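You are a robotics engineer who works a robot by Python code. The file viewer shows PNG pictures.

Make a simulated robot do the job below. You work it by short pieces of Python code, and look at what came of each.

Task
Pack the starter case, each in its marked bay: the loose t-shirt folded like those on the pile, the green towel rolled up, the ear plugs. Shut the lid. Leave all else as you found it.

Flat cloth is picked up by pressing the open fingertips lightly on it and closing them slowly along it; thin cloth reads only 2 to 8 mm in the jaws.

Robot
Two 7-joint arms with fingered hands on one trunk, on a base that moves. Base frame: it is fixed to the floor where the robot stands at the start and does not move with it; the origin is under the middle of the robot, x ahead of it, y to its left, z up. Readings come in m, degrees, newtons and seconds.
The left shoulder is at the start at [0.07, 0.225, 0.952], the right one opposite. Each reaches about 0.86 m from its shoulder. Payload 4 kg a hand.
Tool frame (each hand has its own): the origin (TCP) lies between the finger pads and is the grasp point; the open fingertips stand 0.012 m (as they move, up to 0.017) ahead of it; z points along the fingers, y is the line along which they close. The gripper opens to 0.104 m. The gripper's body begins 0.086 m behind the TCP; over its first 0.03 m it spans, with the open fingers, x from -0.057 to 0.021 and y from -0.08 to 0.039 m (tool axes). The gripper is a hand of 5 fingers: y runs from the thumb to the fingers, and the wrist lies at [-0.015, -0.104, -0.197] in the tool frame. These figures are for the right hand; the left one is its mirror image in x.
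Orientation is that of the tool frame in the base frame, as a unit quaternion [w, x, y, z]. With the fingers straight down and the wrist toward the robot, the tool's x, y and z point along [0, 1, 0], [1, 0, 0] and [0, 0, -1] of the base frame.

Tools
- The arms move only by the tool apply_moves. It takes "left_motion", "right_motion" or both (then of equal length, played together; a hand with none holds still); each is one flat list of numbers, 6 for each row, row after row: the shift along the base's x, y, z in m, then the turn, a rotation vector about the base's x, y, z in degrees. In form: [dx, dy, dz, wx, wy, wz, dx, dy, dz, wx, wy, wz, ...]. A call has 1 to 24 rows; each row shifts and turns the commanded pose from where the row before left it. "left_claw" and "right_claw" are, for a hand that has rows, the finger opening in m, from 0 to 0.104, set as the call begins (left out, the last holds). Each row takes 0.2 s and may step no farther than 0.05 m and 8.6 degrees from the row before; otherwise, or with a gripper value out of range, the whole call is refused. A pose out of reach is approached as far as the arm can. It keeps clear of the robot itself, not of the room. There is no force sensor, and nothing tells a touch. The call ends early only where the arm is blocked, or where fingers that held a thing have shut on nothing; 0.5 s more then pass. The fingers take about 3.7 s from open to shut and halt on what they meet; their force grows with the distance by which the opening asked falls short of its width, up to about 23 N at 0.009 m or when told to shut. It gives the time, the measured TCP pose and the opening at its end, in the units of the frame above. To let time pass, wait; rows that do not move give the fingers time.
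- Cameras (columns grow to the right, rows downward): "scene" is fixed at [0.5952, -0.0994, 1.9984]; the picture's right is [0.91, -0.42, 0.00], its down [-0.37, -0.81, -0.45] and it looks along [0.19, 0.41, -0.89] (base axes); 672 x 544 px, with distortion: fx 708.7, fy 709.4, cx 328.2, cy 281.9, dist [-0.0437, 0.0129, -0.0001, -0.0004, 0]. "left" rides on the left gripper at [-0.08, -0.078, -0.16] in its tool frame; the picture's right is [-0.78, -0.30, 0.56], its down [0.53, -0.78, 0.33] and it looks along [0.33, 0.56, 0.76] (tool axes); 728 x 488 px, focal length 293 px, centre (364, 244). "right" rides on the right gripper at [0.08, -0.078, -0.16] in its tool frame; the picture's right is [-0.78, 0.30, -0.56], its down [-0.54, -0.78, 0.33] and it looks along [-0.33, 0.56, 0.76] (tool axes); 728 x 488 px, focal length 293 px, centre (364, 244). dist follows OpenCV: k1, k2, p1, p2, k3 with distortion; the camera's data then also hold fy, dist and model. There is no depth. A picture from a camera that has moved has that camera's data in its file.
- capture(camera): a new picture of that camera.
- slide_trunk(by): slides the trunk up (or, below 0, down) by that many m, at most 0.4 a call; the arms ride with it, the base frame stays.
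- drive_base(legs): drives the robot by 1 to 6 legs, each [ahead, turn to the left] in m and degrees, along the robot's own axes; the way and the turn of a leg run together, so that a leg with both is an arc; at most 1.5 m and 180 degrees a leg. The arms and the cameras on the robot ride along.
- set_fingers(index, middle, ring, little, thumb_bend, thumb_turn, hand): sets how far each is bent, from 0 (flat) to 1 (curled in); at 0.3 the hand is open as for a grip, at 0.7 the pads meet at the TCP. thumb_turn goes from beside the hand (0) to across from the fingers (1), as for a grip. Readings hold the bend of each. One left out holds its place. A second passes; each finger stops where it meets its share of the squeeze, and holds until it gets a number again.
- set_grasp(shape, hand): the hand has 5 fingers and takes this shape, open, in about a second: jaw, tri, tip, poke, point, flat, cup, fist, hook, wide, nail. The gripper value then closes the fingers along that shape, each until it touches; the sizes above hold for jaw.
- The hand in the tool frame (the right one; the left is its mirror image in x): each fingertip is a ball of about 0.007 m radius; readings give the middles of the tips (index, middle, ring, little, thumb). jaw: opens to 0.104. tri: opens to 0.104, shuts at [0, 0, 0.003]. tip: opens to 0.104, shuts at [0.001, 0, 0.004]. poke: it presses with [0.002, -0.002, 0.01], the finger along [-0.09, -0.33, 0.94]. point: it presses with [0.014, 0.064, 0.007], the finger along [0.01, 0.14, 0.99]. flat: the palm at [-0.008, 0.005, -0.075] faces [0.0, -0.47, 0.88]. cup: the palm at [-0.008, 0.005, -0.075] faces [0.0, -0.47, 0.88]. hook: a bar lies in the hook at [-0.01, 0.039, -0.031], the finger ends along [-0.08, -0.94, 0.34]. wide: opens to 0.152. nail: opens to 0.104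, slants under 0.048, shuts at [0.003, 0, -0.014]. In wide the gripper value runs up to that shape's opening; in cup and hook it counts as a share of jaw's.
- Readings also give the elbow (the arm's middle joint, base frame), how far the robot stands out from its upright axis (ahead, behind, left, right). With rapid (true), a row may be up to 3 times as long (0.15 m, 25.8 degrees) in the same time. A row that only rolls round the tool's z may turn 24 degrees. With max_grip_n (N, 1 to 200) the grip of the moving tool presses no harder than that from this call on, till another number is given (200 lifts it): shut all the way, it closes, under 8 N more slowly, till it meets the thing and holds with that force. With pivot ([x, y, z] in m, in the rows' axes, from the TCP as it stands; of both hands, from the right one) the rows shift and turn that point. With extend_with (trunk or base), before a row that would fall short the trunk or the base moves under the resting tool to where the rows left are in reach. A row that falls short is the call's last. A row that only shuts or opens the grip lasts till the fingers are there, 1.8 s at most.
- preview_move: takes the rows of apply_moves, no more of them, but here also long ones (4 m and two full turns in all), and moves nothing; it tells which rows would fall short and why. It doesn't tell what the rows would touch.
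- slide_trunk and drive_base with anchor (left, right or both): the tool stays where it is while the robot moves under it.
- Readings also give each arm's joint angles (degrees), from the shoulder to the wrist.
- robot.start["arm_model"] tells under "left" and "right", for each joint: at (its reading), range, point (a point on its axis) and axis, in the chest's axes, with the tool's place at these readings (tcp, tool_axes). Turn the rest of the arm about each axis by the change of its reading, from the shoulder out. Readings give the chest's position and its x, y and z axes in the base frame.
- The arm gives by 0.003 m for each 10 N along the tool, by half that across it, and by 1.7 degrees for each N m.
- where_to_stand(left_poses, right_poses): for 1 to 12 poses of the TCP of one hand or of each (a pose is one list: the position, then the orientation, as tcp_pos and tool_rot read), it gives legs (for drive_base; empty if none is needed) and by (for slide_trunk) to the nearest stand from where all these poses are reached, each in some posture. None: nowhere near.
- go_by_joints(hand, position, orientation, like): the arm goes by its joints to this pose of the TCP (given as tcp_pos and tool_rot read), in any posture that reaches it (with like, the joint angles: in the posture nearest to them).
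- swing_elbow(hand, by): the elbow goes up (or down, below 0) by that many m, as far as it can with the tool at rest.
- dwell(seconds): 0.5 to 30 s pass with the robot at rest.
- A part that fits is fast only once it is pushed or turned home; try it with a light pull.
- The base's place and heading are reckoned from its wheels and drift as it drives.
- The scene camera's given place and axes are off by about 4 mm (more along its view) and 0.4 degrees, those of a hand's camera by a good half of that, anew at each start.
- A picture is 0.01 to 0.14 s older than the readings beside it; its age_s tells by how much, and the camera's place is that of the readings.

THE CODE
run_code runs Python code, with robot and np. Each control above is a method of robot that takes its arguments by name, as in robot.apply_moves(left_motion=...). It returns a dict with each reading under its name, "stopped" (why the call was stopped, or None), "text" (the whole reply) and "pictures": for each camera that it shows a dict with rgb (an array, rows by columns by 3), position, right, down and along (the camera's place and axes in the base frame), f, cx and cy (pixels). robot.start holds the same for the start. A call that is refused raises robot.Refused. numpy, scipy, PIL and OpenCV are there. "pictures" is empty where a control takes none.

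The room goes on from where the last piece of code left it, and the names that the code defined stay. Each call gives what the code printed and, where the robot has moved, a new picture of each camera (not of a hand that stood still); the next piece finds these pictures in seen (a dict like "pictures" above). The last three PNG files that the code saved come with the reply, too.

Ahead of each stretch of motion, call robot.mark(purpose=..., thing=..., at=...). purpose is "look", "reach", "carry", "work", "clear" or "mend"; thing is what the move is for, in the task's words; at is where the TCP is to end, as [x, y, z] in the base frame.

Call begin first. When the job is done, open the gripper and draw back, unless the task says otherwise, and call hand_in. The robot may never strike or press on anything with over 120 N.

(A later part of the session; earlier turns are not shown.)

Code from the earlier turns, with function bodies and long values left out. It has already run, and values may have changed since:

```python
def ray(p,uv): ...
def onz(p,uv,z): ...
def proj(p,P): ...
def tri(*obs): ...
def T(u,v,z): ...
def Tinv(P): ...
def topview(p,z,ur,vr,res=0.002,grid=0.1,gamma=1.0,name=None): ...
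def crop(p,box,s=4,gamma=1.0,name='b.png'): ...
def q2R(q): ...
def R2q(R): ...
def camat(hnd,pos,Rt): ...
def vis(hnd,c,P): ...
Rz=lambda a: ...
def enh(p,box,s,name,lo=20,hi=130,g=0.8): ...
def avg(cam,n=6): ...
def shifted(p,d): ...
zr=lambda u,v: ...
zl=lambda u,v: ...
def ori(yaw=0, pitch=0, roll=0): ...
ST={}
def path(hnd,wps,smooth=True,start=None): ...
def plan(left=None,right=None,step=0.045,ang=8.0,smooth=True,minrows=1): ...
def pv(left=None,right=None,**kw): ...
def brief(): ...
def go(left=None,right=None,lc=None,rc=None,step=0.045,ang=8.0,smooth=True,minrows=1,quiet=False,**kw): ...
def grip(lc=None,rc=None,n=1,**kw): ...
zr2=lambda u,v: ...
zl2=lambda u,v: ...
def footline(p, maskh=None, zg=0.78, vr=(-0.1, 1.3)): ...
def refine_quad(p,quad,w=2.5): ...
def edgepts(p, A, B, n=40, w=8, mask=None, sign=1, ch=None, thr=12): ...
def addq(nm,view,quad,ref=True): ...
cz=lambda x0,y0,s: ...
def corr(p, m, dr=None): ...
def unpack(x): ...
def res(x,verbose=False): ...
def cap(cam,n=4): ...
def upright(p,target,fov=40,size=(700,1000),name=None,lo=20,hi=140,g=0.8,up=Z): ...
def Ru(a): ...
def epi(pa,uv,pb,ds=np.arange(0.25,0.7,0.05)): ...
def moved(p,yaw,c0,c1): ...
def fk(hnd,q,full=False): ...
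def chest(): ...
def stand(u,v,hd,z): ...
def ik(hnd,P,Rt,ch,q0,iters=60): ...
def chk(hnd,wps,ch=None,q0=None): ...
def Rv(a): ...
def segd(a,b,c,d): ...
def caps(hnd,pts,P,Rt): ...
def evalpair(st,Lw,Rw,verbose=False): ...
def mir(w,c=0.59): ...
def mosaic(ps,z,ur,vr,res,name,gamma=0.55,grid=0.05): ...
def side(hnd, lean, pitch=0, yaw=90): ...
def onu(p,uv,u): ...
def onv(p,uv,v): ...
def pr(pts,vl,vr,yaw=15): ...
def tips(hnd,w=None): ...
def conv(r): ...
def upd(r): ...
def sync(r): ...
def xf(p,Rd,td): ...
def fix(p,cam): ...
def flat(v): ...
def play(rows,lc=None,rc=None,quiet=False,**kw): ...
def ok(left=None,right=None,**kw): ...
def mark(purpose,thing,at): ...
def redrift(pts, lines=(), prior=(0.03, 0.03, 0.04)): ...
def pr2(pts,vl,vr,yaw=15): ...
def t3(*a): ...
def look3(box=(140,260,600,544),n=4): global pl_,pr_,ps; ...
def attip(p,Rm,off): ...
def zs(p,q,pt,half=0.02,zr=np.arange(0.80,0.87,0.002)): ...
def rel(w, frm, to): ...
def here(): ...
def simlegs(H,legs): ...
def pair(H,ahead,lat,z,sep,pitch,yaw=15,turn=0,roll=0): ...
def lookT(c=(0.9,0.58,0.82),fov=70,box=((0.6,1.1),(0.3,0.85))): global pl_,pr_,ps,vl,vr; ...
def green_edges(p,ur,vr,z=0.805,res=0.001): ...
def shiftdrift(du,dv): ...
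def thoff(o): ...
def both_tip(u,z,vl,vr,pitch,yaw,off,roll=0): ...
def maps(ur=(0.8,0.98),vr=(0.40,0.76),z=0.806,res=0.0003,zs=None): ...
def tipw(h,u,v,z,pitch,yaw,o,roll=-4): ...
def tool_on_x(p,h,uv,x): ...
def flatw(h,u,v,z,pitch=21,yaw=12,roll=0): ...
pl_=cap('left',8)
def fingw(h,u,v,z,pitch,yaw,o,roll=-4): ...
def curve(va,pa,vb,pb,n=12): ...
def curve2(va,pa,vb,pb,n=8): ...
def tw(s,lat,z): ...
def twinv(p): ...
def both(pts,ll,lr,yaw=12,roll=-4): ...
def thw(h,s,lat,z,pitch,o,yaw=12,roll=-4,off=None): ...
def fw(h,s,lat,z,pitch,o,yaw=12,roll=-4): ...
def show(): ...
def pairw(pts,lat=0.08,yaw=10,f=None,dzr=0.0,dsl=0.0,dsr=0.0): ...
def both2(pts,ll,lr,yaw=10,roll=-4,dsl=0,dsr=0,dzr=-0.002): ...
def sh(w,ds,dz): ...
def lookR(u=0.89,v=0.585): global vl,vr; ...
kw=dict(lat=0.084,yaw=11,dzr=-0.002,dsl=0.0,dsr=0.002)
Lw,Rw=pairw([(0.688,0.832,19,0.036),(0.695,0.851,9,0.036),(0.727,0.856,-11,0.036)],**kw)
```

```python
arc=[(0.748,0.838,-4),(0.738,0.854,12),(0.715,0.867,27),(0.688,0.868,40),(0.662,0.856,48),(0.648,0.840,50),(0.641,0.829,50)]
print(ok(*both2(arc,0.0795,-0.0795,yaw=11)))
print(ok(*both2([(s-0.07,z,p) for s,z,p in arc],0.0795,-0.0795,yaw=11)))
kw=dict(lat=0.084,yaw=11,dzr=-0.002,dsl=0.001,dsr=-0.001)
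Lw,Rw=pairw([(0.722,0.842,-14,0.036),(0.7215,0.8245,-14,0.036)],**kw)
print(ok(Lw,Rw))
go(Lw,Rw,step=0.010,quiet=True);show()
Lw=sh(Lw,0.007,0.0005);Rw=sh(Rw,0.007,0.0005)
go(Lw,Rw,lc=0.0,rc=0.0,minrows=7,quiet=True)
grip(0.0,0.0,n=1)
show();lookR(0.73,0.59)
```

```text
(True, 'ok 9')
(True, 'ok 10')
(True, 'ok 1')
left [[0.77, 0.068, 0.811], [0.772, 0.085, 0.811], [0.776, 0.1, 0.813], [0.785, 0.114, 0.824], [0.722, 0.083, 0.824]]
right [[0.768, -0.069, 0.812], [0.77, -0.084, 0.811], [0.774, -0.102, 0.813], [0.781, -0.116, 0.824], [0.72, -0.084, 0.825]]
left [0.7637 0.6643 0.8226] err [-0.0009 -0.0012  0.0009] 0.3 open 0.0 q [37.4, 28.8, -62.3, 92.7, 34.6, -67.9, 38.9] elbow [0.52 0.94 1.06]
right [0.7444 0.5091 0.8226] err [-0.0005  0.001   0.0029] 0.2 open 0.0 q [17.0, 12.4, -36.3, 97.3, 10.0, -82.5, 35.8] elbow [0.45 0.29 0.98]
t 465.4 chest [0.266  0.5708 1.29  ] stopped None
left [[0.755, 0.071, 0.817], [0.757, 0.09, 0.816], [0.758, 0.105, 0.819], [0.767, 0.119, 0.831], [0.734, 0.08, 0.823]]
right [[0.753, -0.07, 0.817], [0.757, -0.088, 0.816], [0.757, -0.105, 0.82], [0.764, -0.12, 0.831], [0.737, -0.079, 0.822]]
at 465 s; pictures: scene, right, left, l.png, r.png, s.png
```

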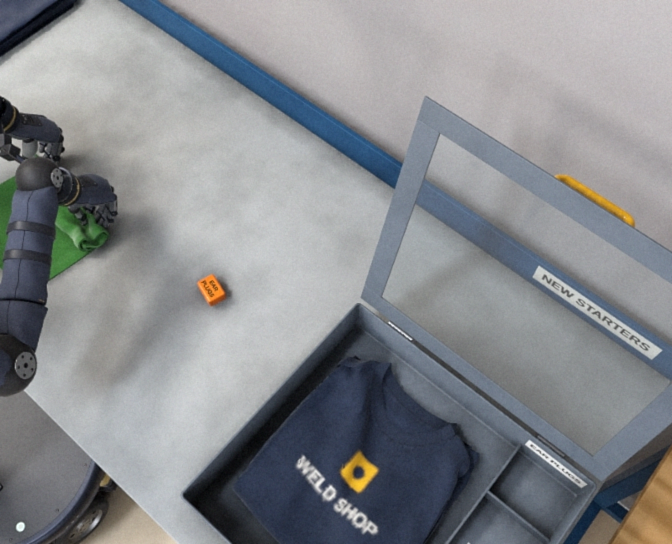

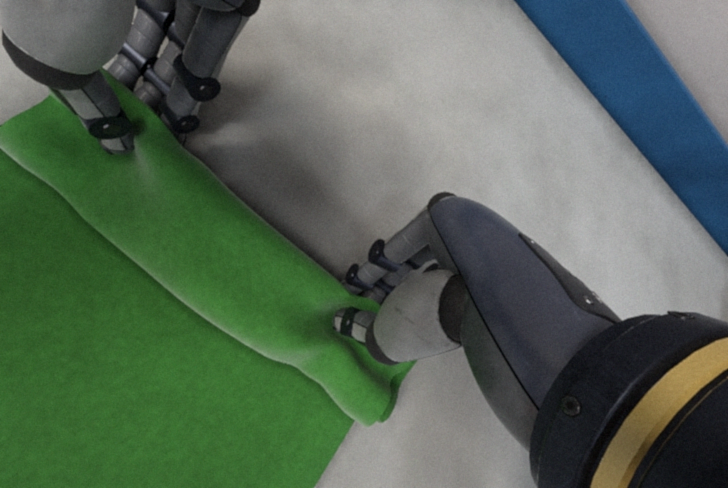

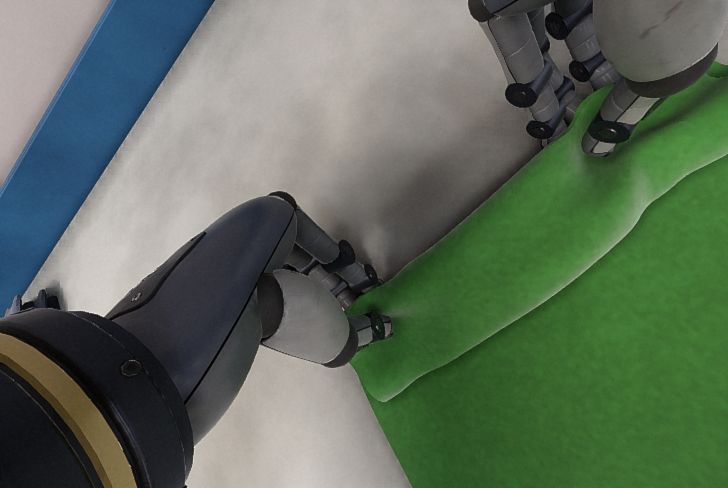

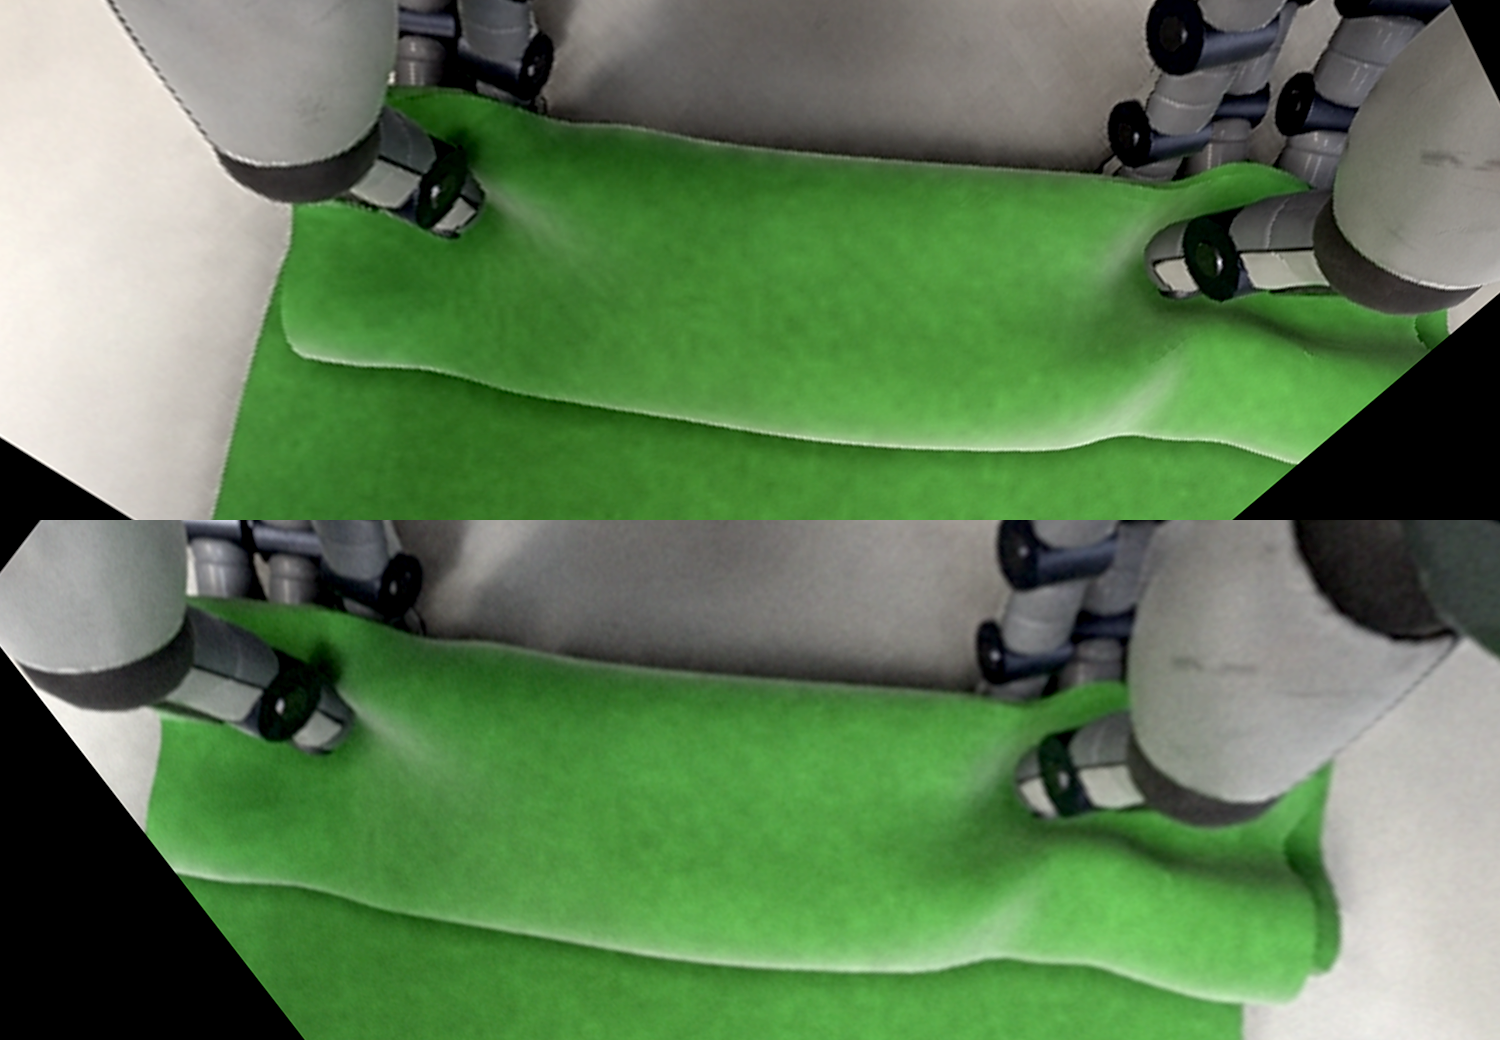

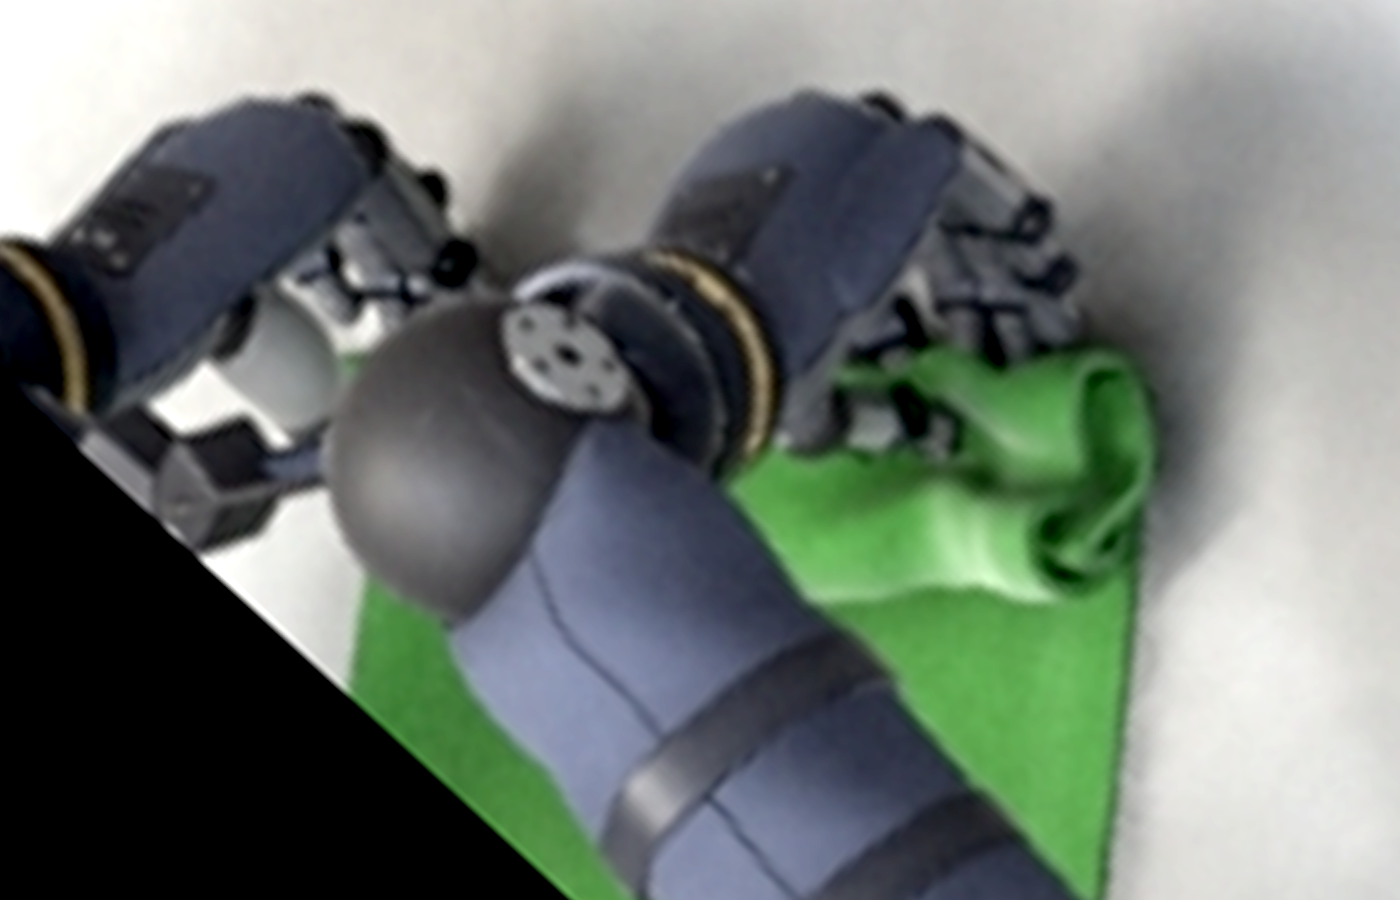

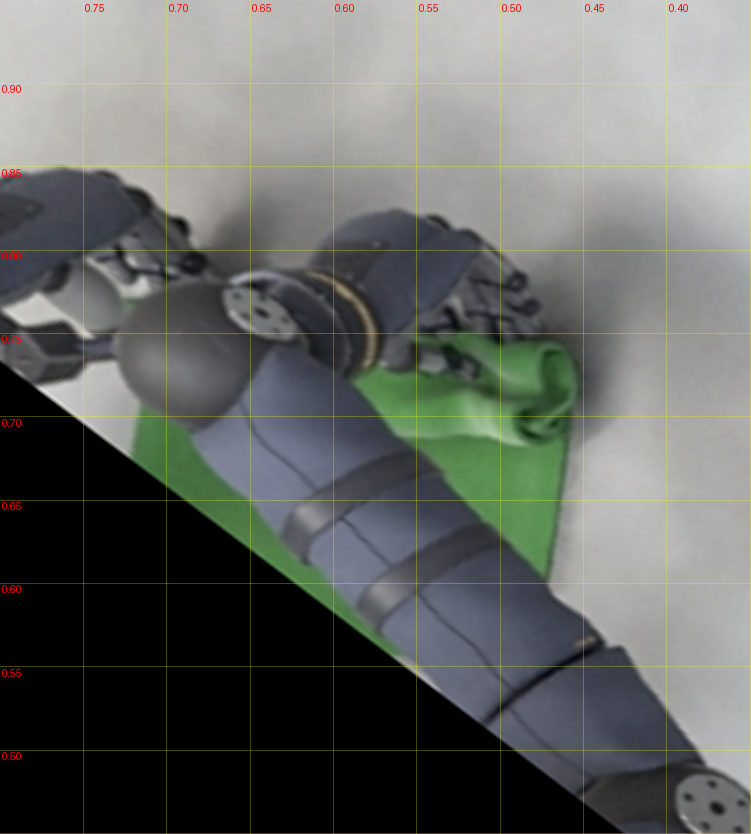

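```python
arc=[(0.749,0.836,-4),(0.739,0.851,12),(0.717,0.863,27),(0.692,0.864,40),(0.671,0.854,48),(0.659,0.841,50),(0.653,0.831,50)]
Lw,Rw=both2(arc,0.0795,-0.0795,yaw=11,dsl=0.0,dsr=0.001)
mark('work','green towel',tw(0.653,0.08,0.831))
go(Lw,Rw,step=0.013)
show();lookR(0.68,0.595)
```

```text
left [0.6627 0.6763 0.8322] err [-0.0009 -0.0007  0.0012] 0.2 open 0.0 q [-17.7, 31.9, -40.2, 102.2, -115.7, -29.0, 135.0] elbow [0.26 0.96 1.01]
right [0.6465 0.5196 0.8321] err [-0.0004  0.0007  0.0031] 0.2 open 0.0 q [-20.5, 18.7, -44.7, 100.4, -106.4, -42.8, 114.7] elbow [0.24 0.25 0.99]
t 468.5 chest [0.2663 0.5707 1.2901] stopped None
left [[0.658, 0.069, 0.834], [0.662, 0.091, 0.83], [0.66, 0.106, 0.83], [0.655, 0.122, 0.84], [0.643, 0.078, 0.818]]
right [[0.661, -0.07, 0.834], [0.666, -0.088, 0.834], [0.661, -0.105, 0.83], [0.656, -0.123, 0.839], [0.648, -0.078, 0.824]]
at 468 s; pictures: scene, right, left, l.png, r.png, s.png
```

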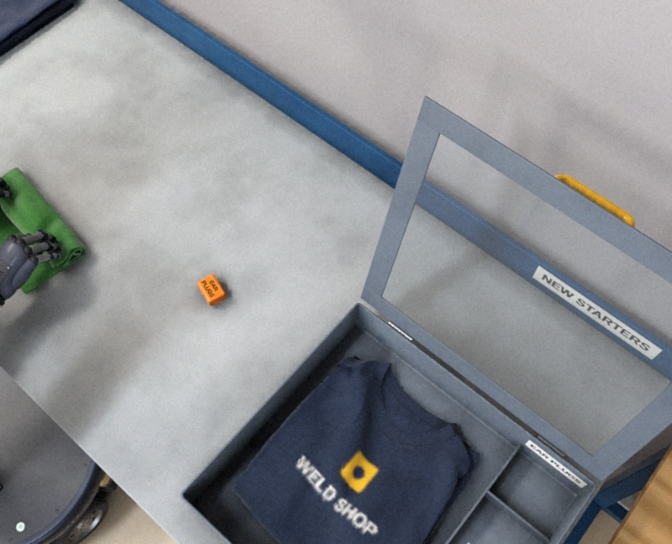

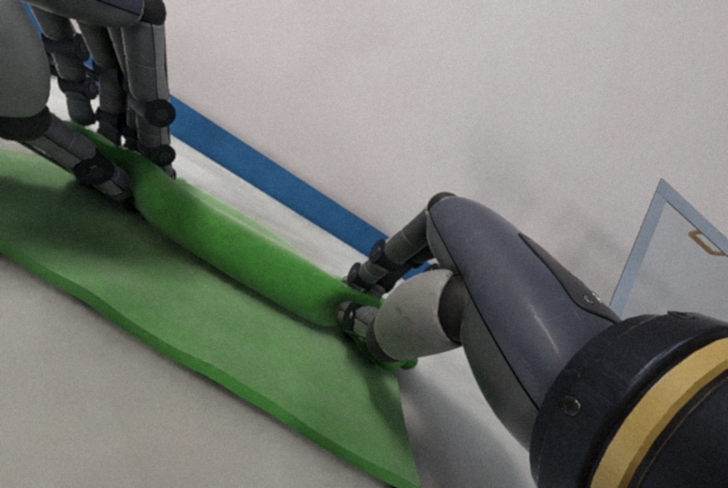

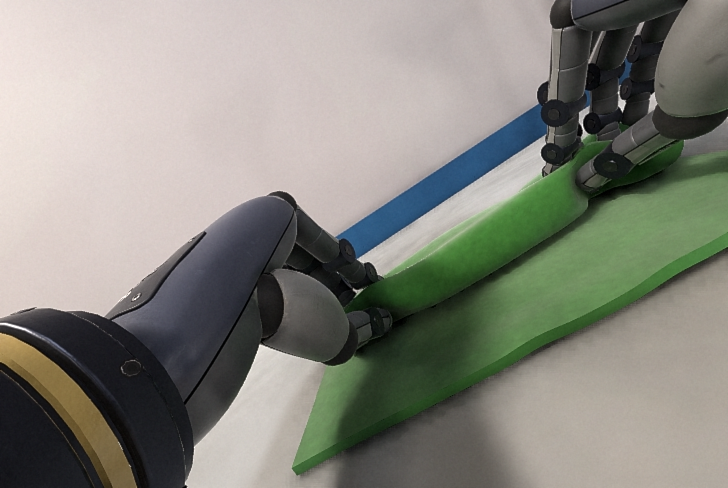

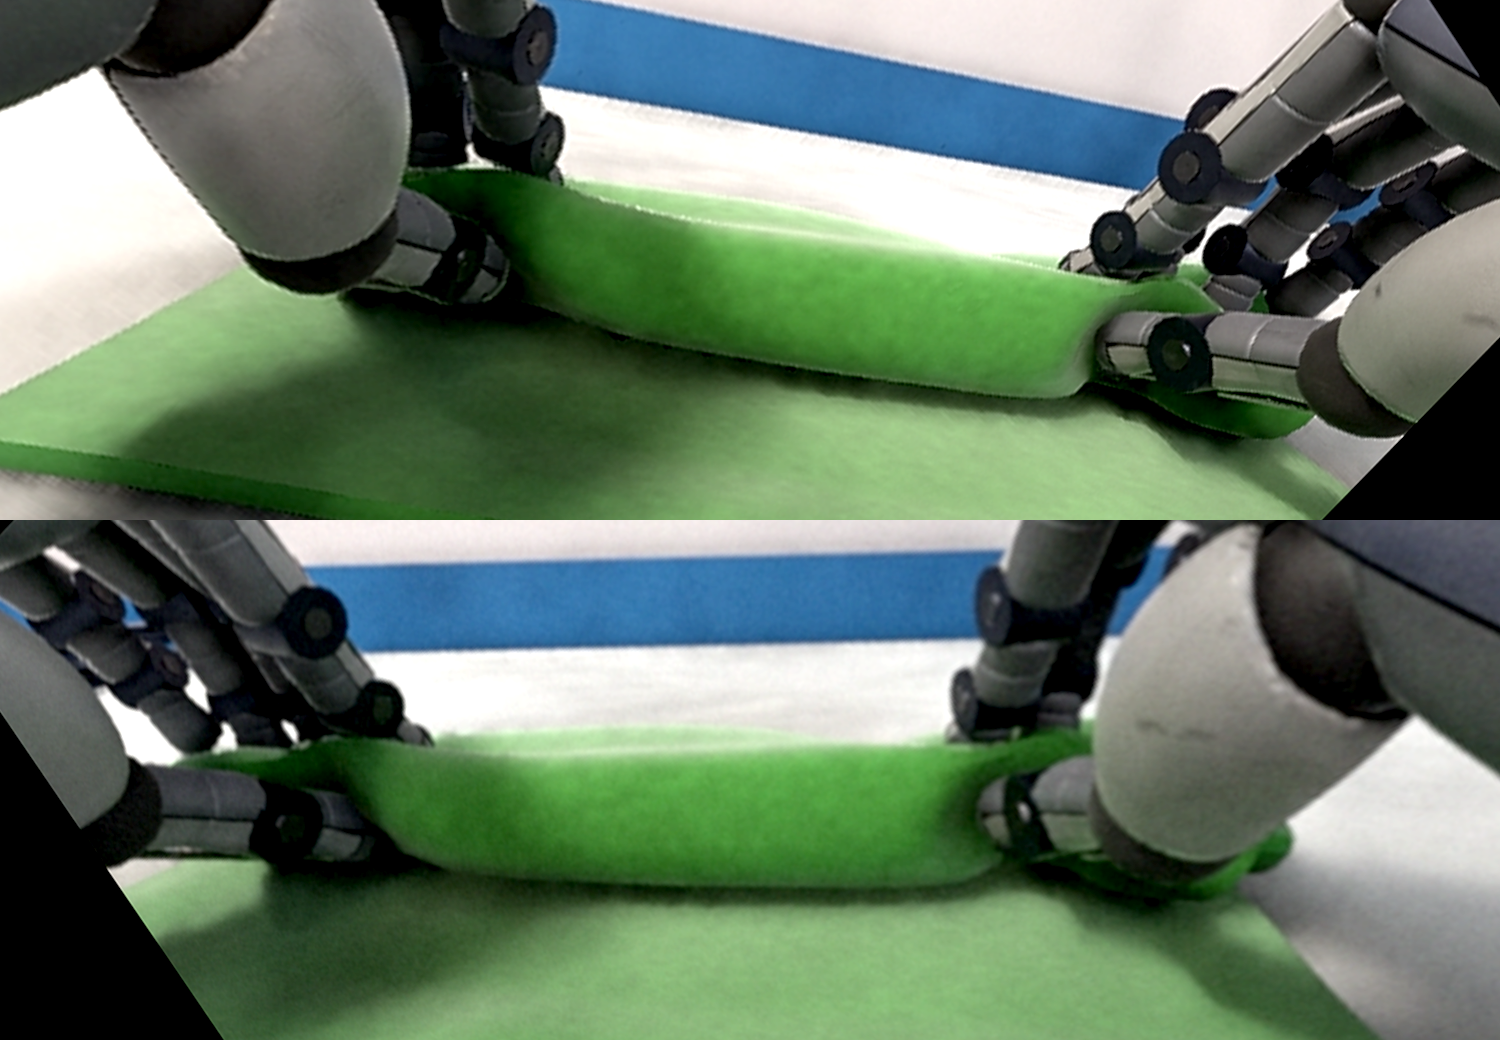

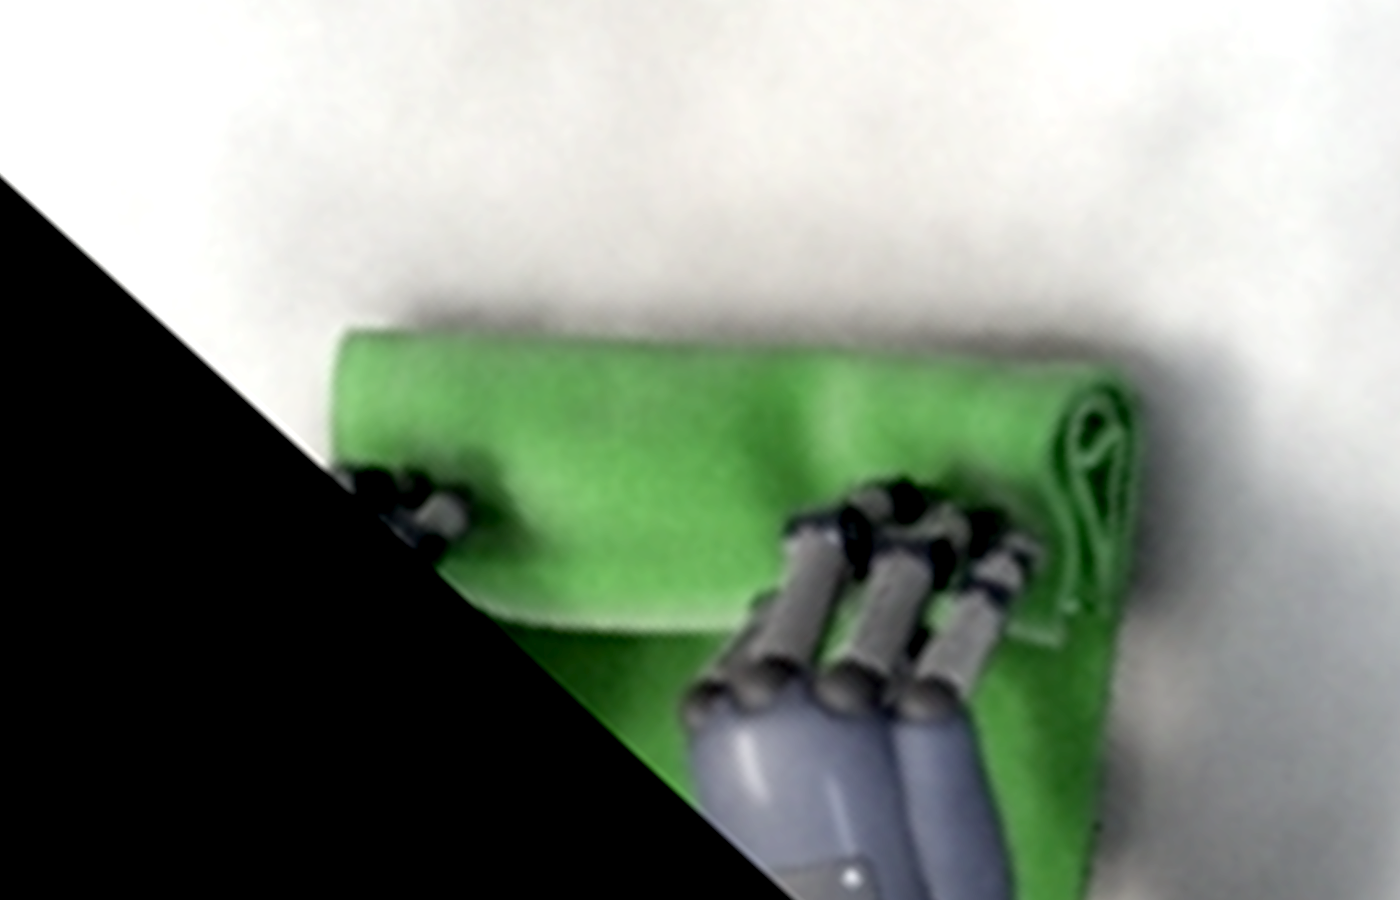

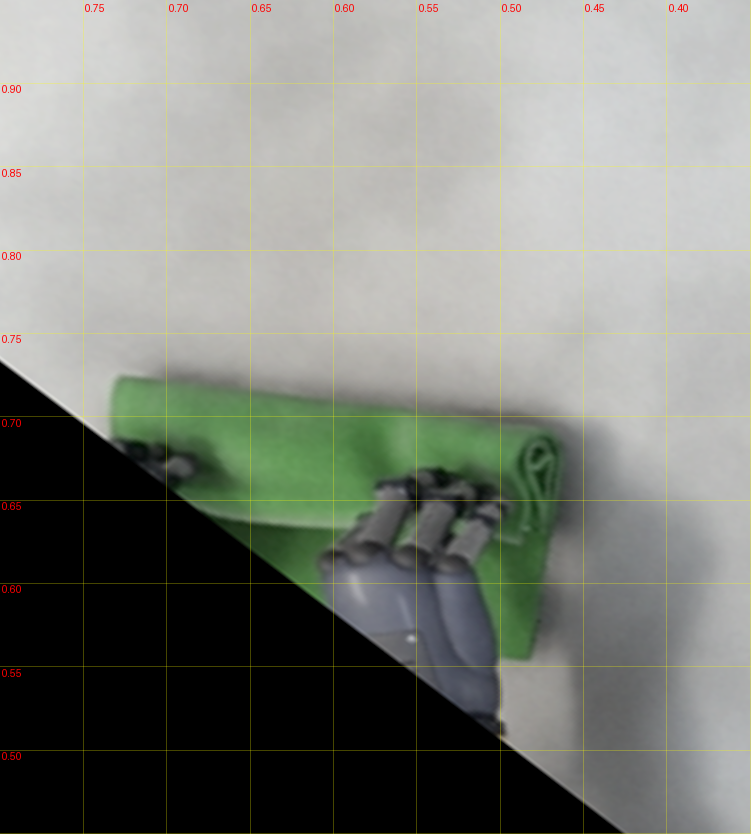

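```python
kw=dict(lat=0.081,yaw=11,dzr=-0.001,dsl=-0.002,dsr=0.002)
Lw,Rw=pairw([(0.644,0.8185,44,0.012),(0.641,0.8185,37,0.024),(0.636,0.819,29,0.036)],**kw)
mark('clear','green towel',tw(0.66,0.08,0.833))
go(Lw,Rw,lc=0.038,rc=0.038,minrows=7,quiet=True)
kw=dict(lat=0.084,yaw=11,dzr=-0.002,dsl=0.0,dsr=0.001)
Lw,Rw=pairw([(0.627,0.832,23,0.038),(0.632,0.853,11,0.038),(0.668,0.860,-13,0.038)],**kw)
print(ok(Lw,Rw))
mark('reach','green towel',tw(0.695,0.08,0.822))
go(Lw,Rw,step=0.018)
show();lookR(0.67,0.597);maps((0.54,0.74),(0.44,0.76),z=0.818,zs=0.818)
```

```text
(True, 'ok 6')
left [0.7043 0.6709 0.8575] err [-0.0001 -0.0012  0.0005] 0.3 open 0.0375 q [27.9, 33.0, -54.5, 110.2, 29.6, -77.5, 40.7] elbow [0.47 0.96 1.04]
right [0.6886 0.5148 0.8573] err [0.0009 0.0001 0.0023] 0.4 open 0.0384 q [9.8, 12.4, -35.9, 112.4, 5.4, -91.0, 36.8] elbow [0.41 0.29 0.97]
t 472.6 chest [0.2676 0.5705 1.29  ] stopped None
left [[0.716, 0.066, 0.848], [0.72, 0.083, 0.847], [0.724, 0.1, 0.849], [0.731, 0.115, 0.86], [0.668, 0.083, 0.861]]
right [[0.718, -0.067, 0.847], [0.722, -0.085, 0.847], [0.727, -0.102, 0.85], [0.733, -0.116, 0.86], [0.67, -0.083, 0.86]]
at 473 s; pictures: scene, right, left, l.png, r.png
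```

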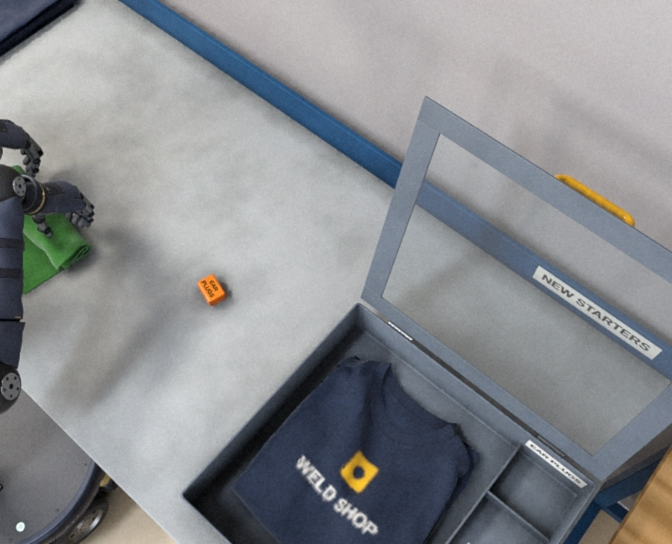

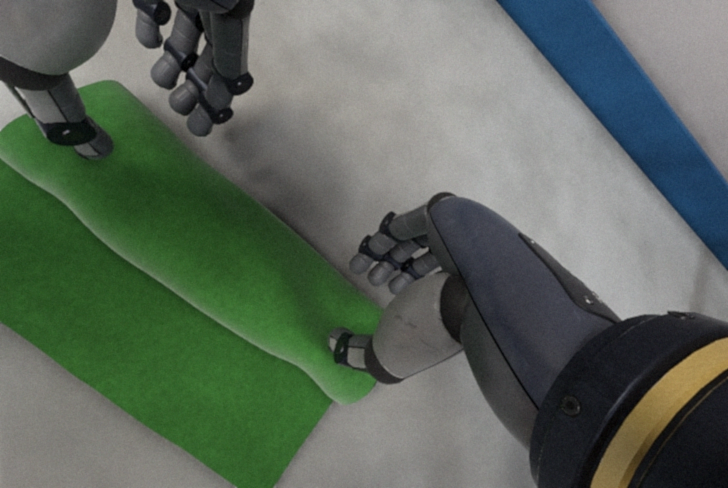

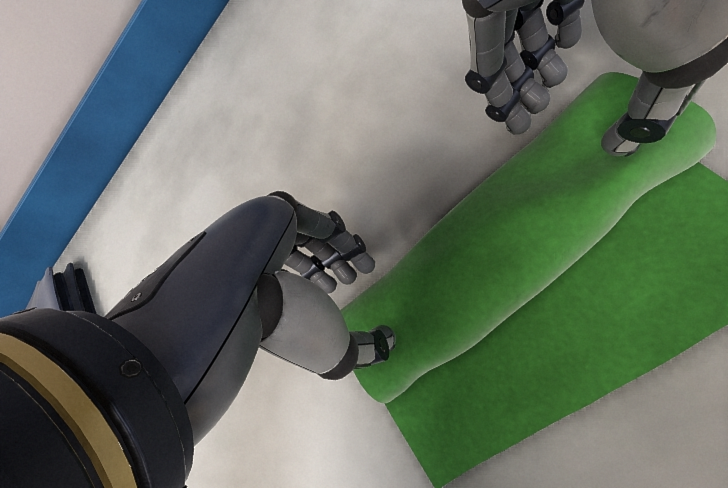

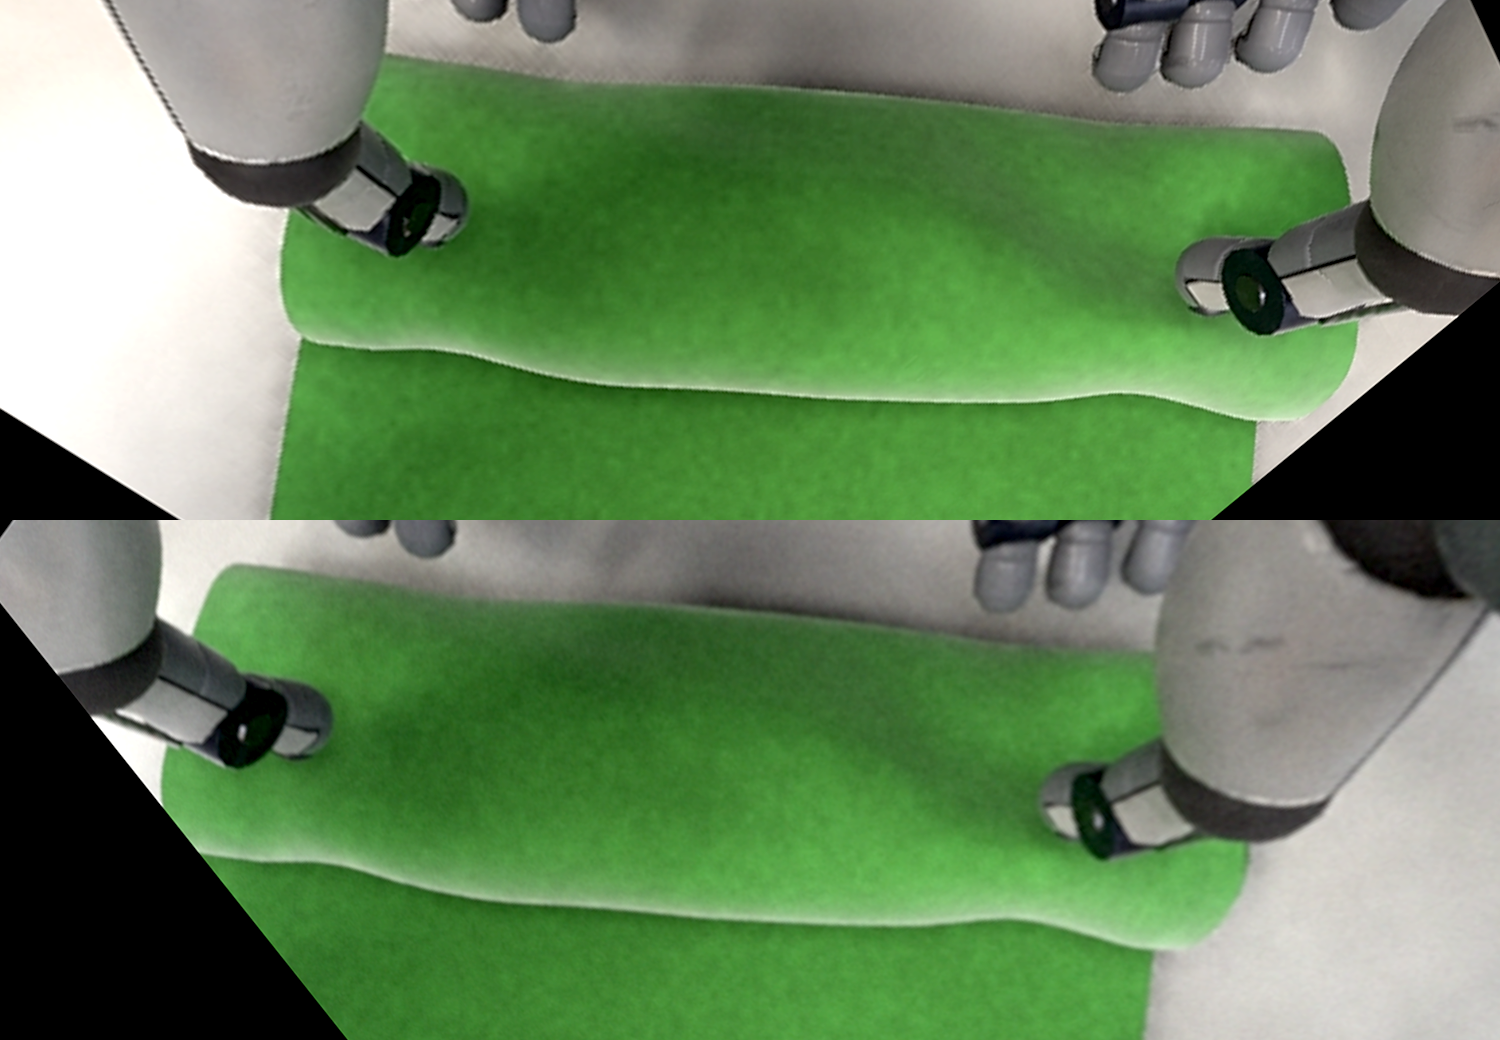

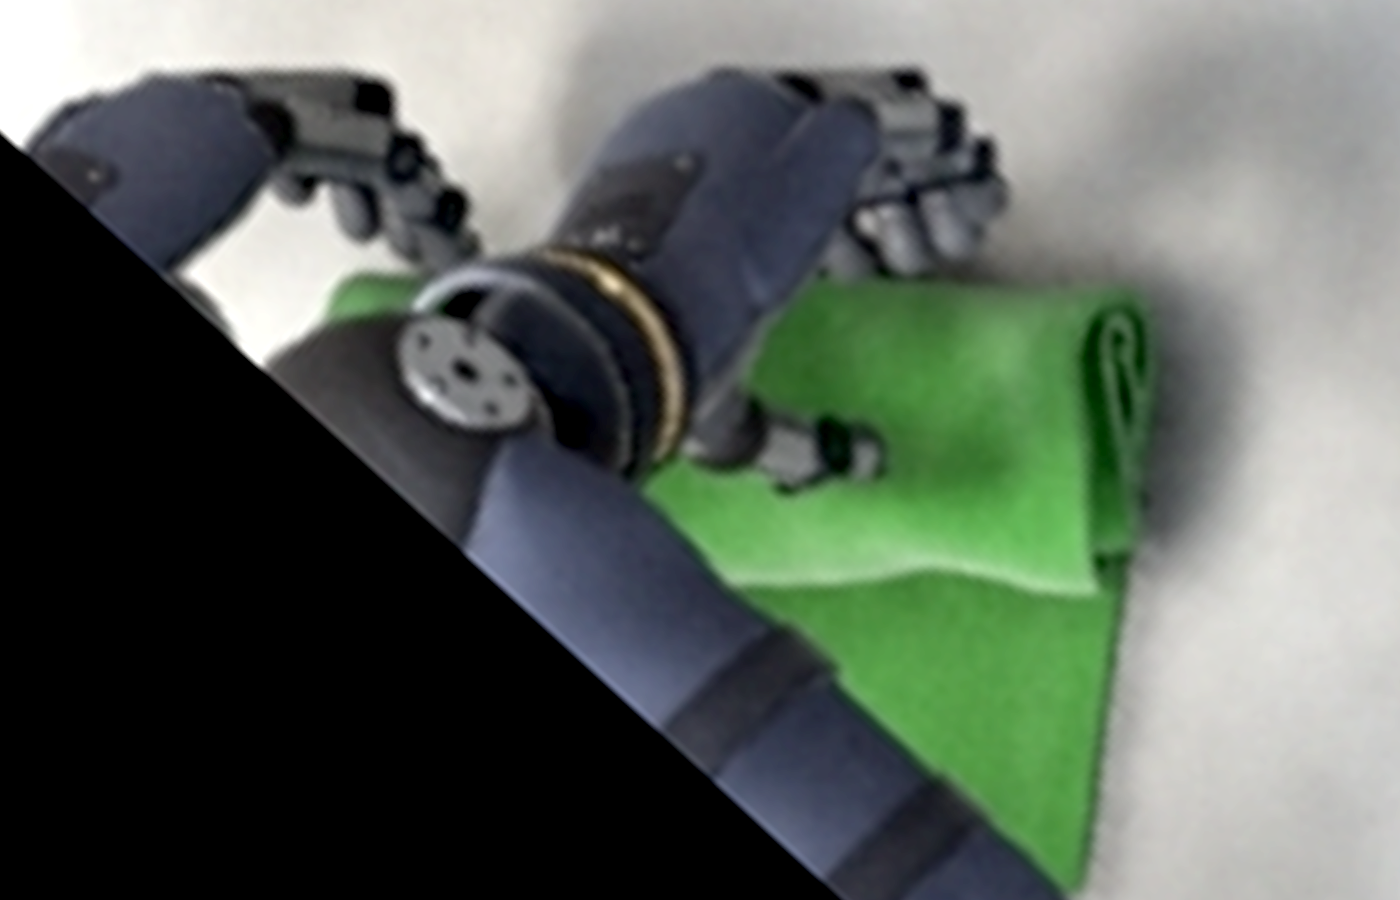

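```python
maps((0.54,0.74),(0.44,0.76),z=0.818,zs=0.818,res=0.0004)
for px in[(440,486),(600,400),(727,328)]: print(twinv(Tinv(onz(pl_,px,0.805))))
print(ST.keys());print(ST['text'][-1500:])
```

```text
[0.5731 0.1309 0.805 ]
[0.5666 0.0123 0.805 ]
[ 0.5639 -0.063   0.805 ]
dict_keys(['stopped', 'text', 'time', 'left_tcp_pos', 'left_tool_rot', 'left_opening', 'left_shape', 'left_bend', 'left_fingertips', 'left_joint angles', 'left_elbow', 'right_tcp_pos', 'right_tool_rot', 'right_opening', 'right_shape', 'right_bend', 'right_fingertips', 'right_joint angles', 'right_elbow', 'trunk travel left (down, up)', 'robot x, y, heading', 'stands out', 'chest position', 'chest axes', "left joints allow a turn about the tool's z of", "right joints allow a turn about the tool's z of", 'right hand out of reach, approached as far as the arm can', 'left hand out of reach, approached as far as the arm can', 'taken'])
time: 472.6
left_tcp_pos: [0.3163, 0.909, 0.8575]
left_tool_rot: [-0.048, 0.643, 0.756, -0.111]
left_opening: 0.0375
left_shape: jaw
left_bend: [0.56, 0.55, 0.56, 0.55, 0.56, 1.0]
left_fingertips: [[-0.0066, 0.0259, 0.004], [0.0105, 0.0263, 0.0039], [0.0273, 0.0257, 0.0004], [0.043, 0.028, -0.0123], [-0.0003, -0.0269, 0.0028]]
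left_joint angles: [27.9, 33.0, -54.5, 110.2, 29.6, -77.5, 40.7]
left_elbow: [-0.02, 1.0701, 1.043]
right_tcp_pos: [0.3715, 0.7621, 0.8573]
right_tool_rot: [-0.087, 0.492, 0.862, -0.084]
right_opening: 0.0384
right_shape: jaw
right_bend: [0.55, 0.55, 0.56, 0.56, 0.55, 1.0]
right_fingertips: [[0.0071, 0.0255, 0.0046], [-0.0106, 0.0263, 0.0036], [-0.0286, 0.0272, -0.0006], [-0.0421, 0.0272, -0.0125], [0.001, -0.0263, 0.0039]]
right_joint angles: [9.8, 12.4, -35.9, 112.4, 5.4, -91.0, 36.8]
right_elbow: [0.223, 0.436, 0.973]
left joints allow a turn about the tool's z of: [200.0, -60.0]
right joints allow a turn about the tool's z of: [50.0, -220.0]
trunk travel left (down, up): [-0.785, 0.155]
robot x, y, heading: [-0.0295, 0.6238, 27.1]
stands out: [0.51, 0.27, 0.47, 0.35]
chest position: [-0.0307, 0.6255, 1.29]
chest axes: [[0.8897, 0.4566, -0.0011], [-0.4566, 0.8897, 0.0001], [0.001, 0.0004, 1.0]]
at 473 s; pictures: s.png
```

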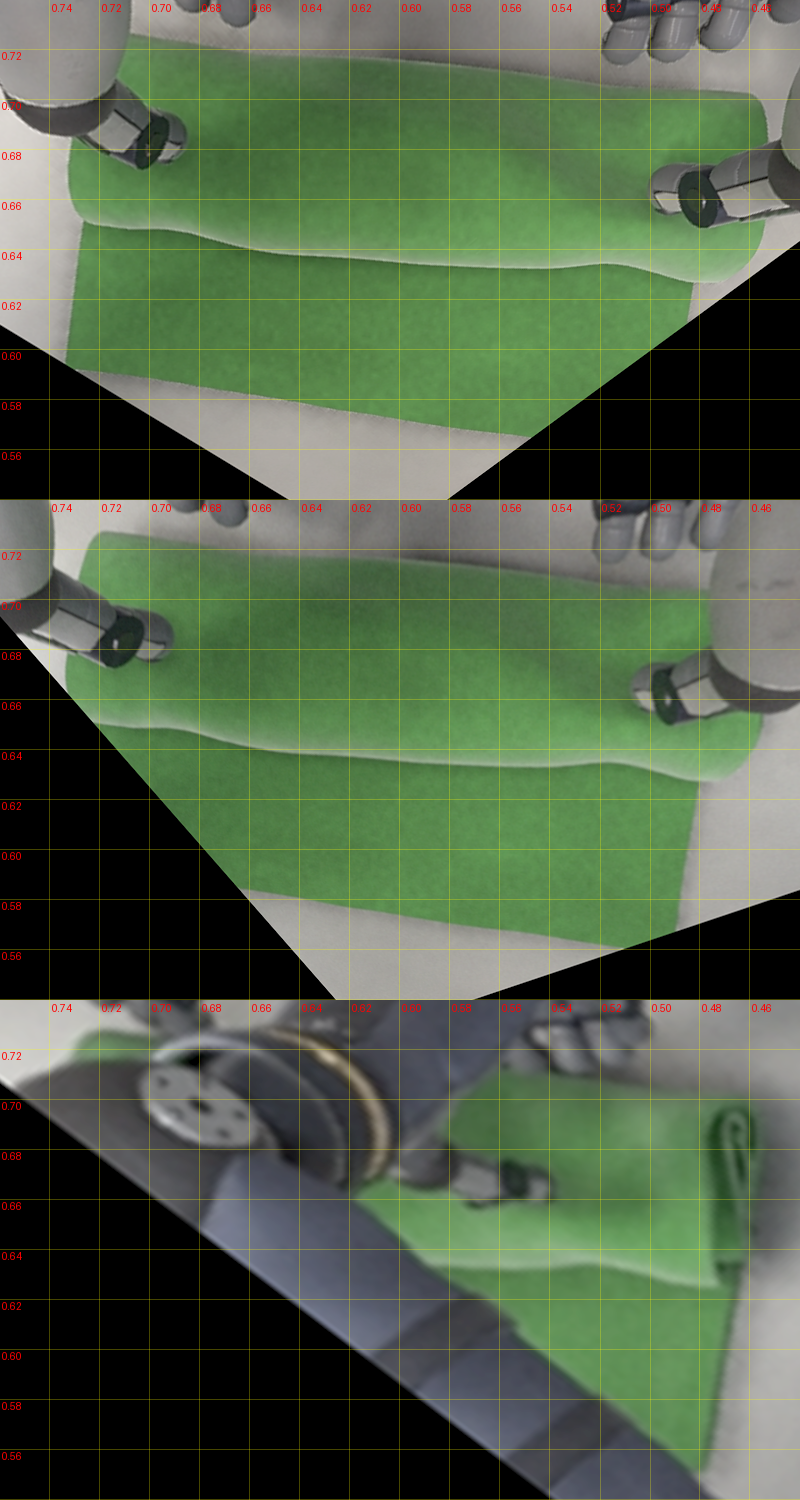

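```python
kw=dict(lat=0.084,yaw=11,dzr=-0.002,dsl=0.001,dsr=0.002)
Lw,Rw=pairw([(0.670,0.845,-16,0.038),(0.6695,0.8275,-16,0.038)],**kw)
print(ok(Lw,Rw))
go(Lw,Rw,step=0.010,quiet=True);show()
Lw=sh(Lw,0.007,0.0);Rw=sh(Rw,0.007,0.0)
go(Lw,Rw,lc=0.0,rc=0.0,minrows=7,quiet=True)
grip(0.0,0.0,n=1)
show();lookR(0.68,0.595)
```

```text
(True, 'ok 1')
left [[0.717, 0.067, 0.814], [0.721, 0.083, 0.812], [0.724, 0.101, 0.815], [0.733, 0.116, 0.825], [0.669, 0.083, 0.829]]
right [[0.719, -0.067, 0.813], [0.723, -0.084, 0.813], [0.728, -0.101, 0.815], [0.734, -0.116, 0.826], [0.672, -0.082, 0.828]]
left [0.7116 0.6702 0.8243] err [-0.0021 -0.0009  0.0012] 0.2 open 0.0 q [28.1, 30.2, -55.6, 102.2, 30.4, -74.8, 38.0] elbow [0.48 0.95 1.04]
right [0.6965 0.5141 0.824 ] err [-0.0005  0.0006  0.0029] 0.2 open 0.0 q [10.4, 11.6, -35.3, 104.8, 7.1, -86.9, 35.5] elbow [0.42 0.29 0.97]
t 478.2 chest [0.2659 0.5707 1.2901] stopped None
left [[0.705, 0.071, 0.818], [0.707, 0.087, 0.817], [0.709, 0.106, 0.821], [0.714, 0.121, 0.833], [0.688, 0.079, 0.825]]
right [[0.704, -0.071, 0.819], [0.707, -0.091, 0.819], [0.708, -0.106, 0.822], [0.717, -0.121, 0.832], [0.689, -0.079, 0.825]]
at 478 s; pictures: scene, right, left, l.png, r.png, s.png
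```

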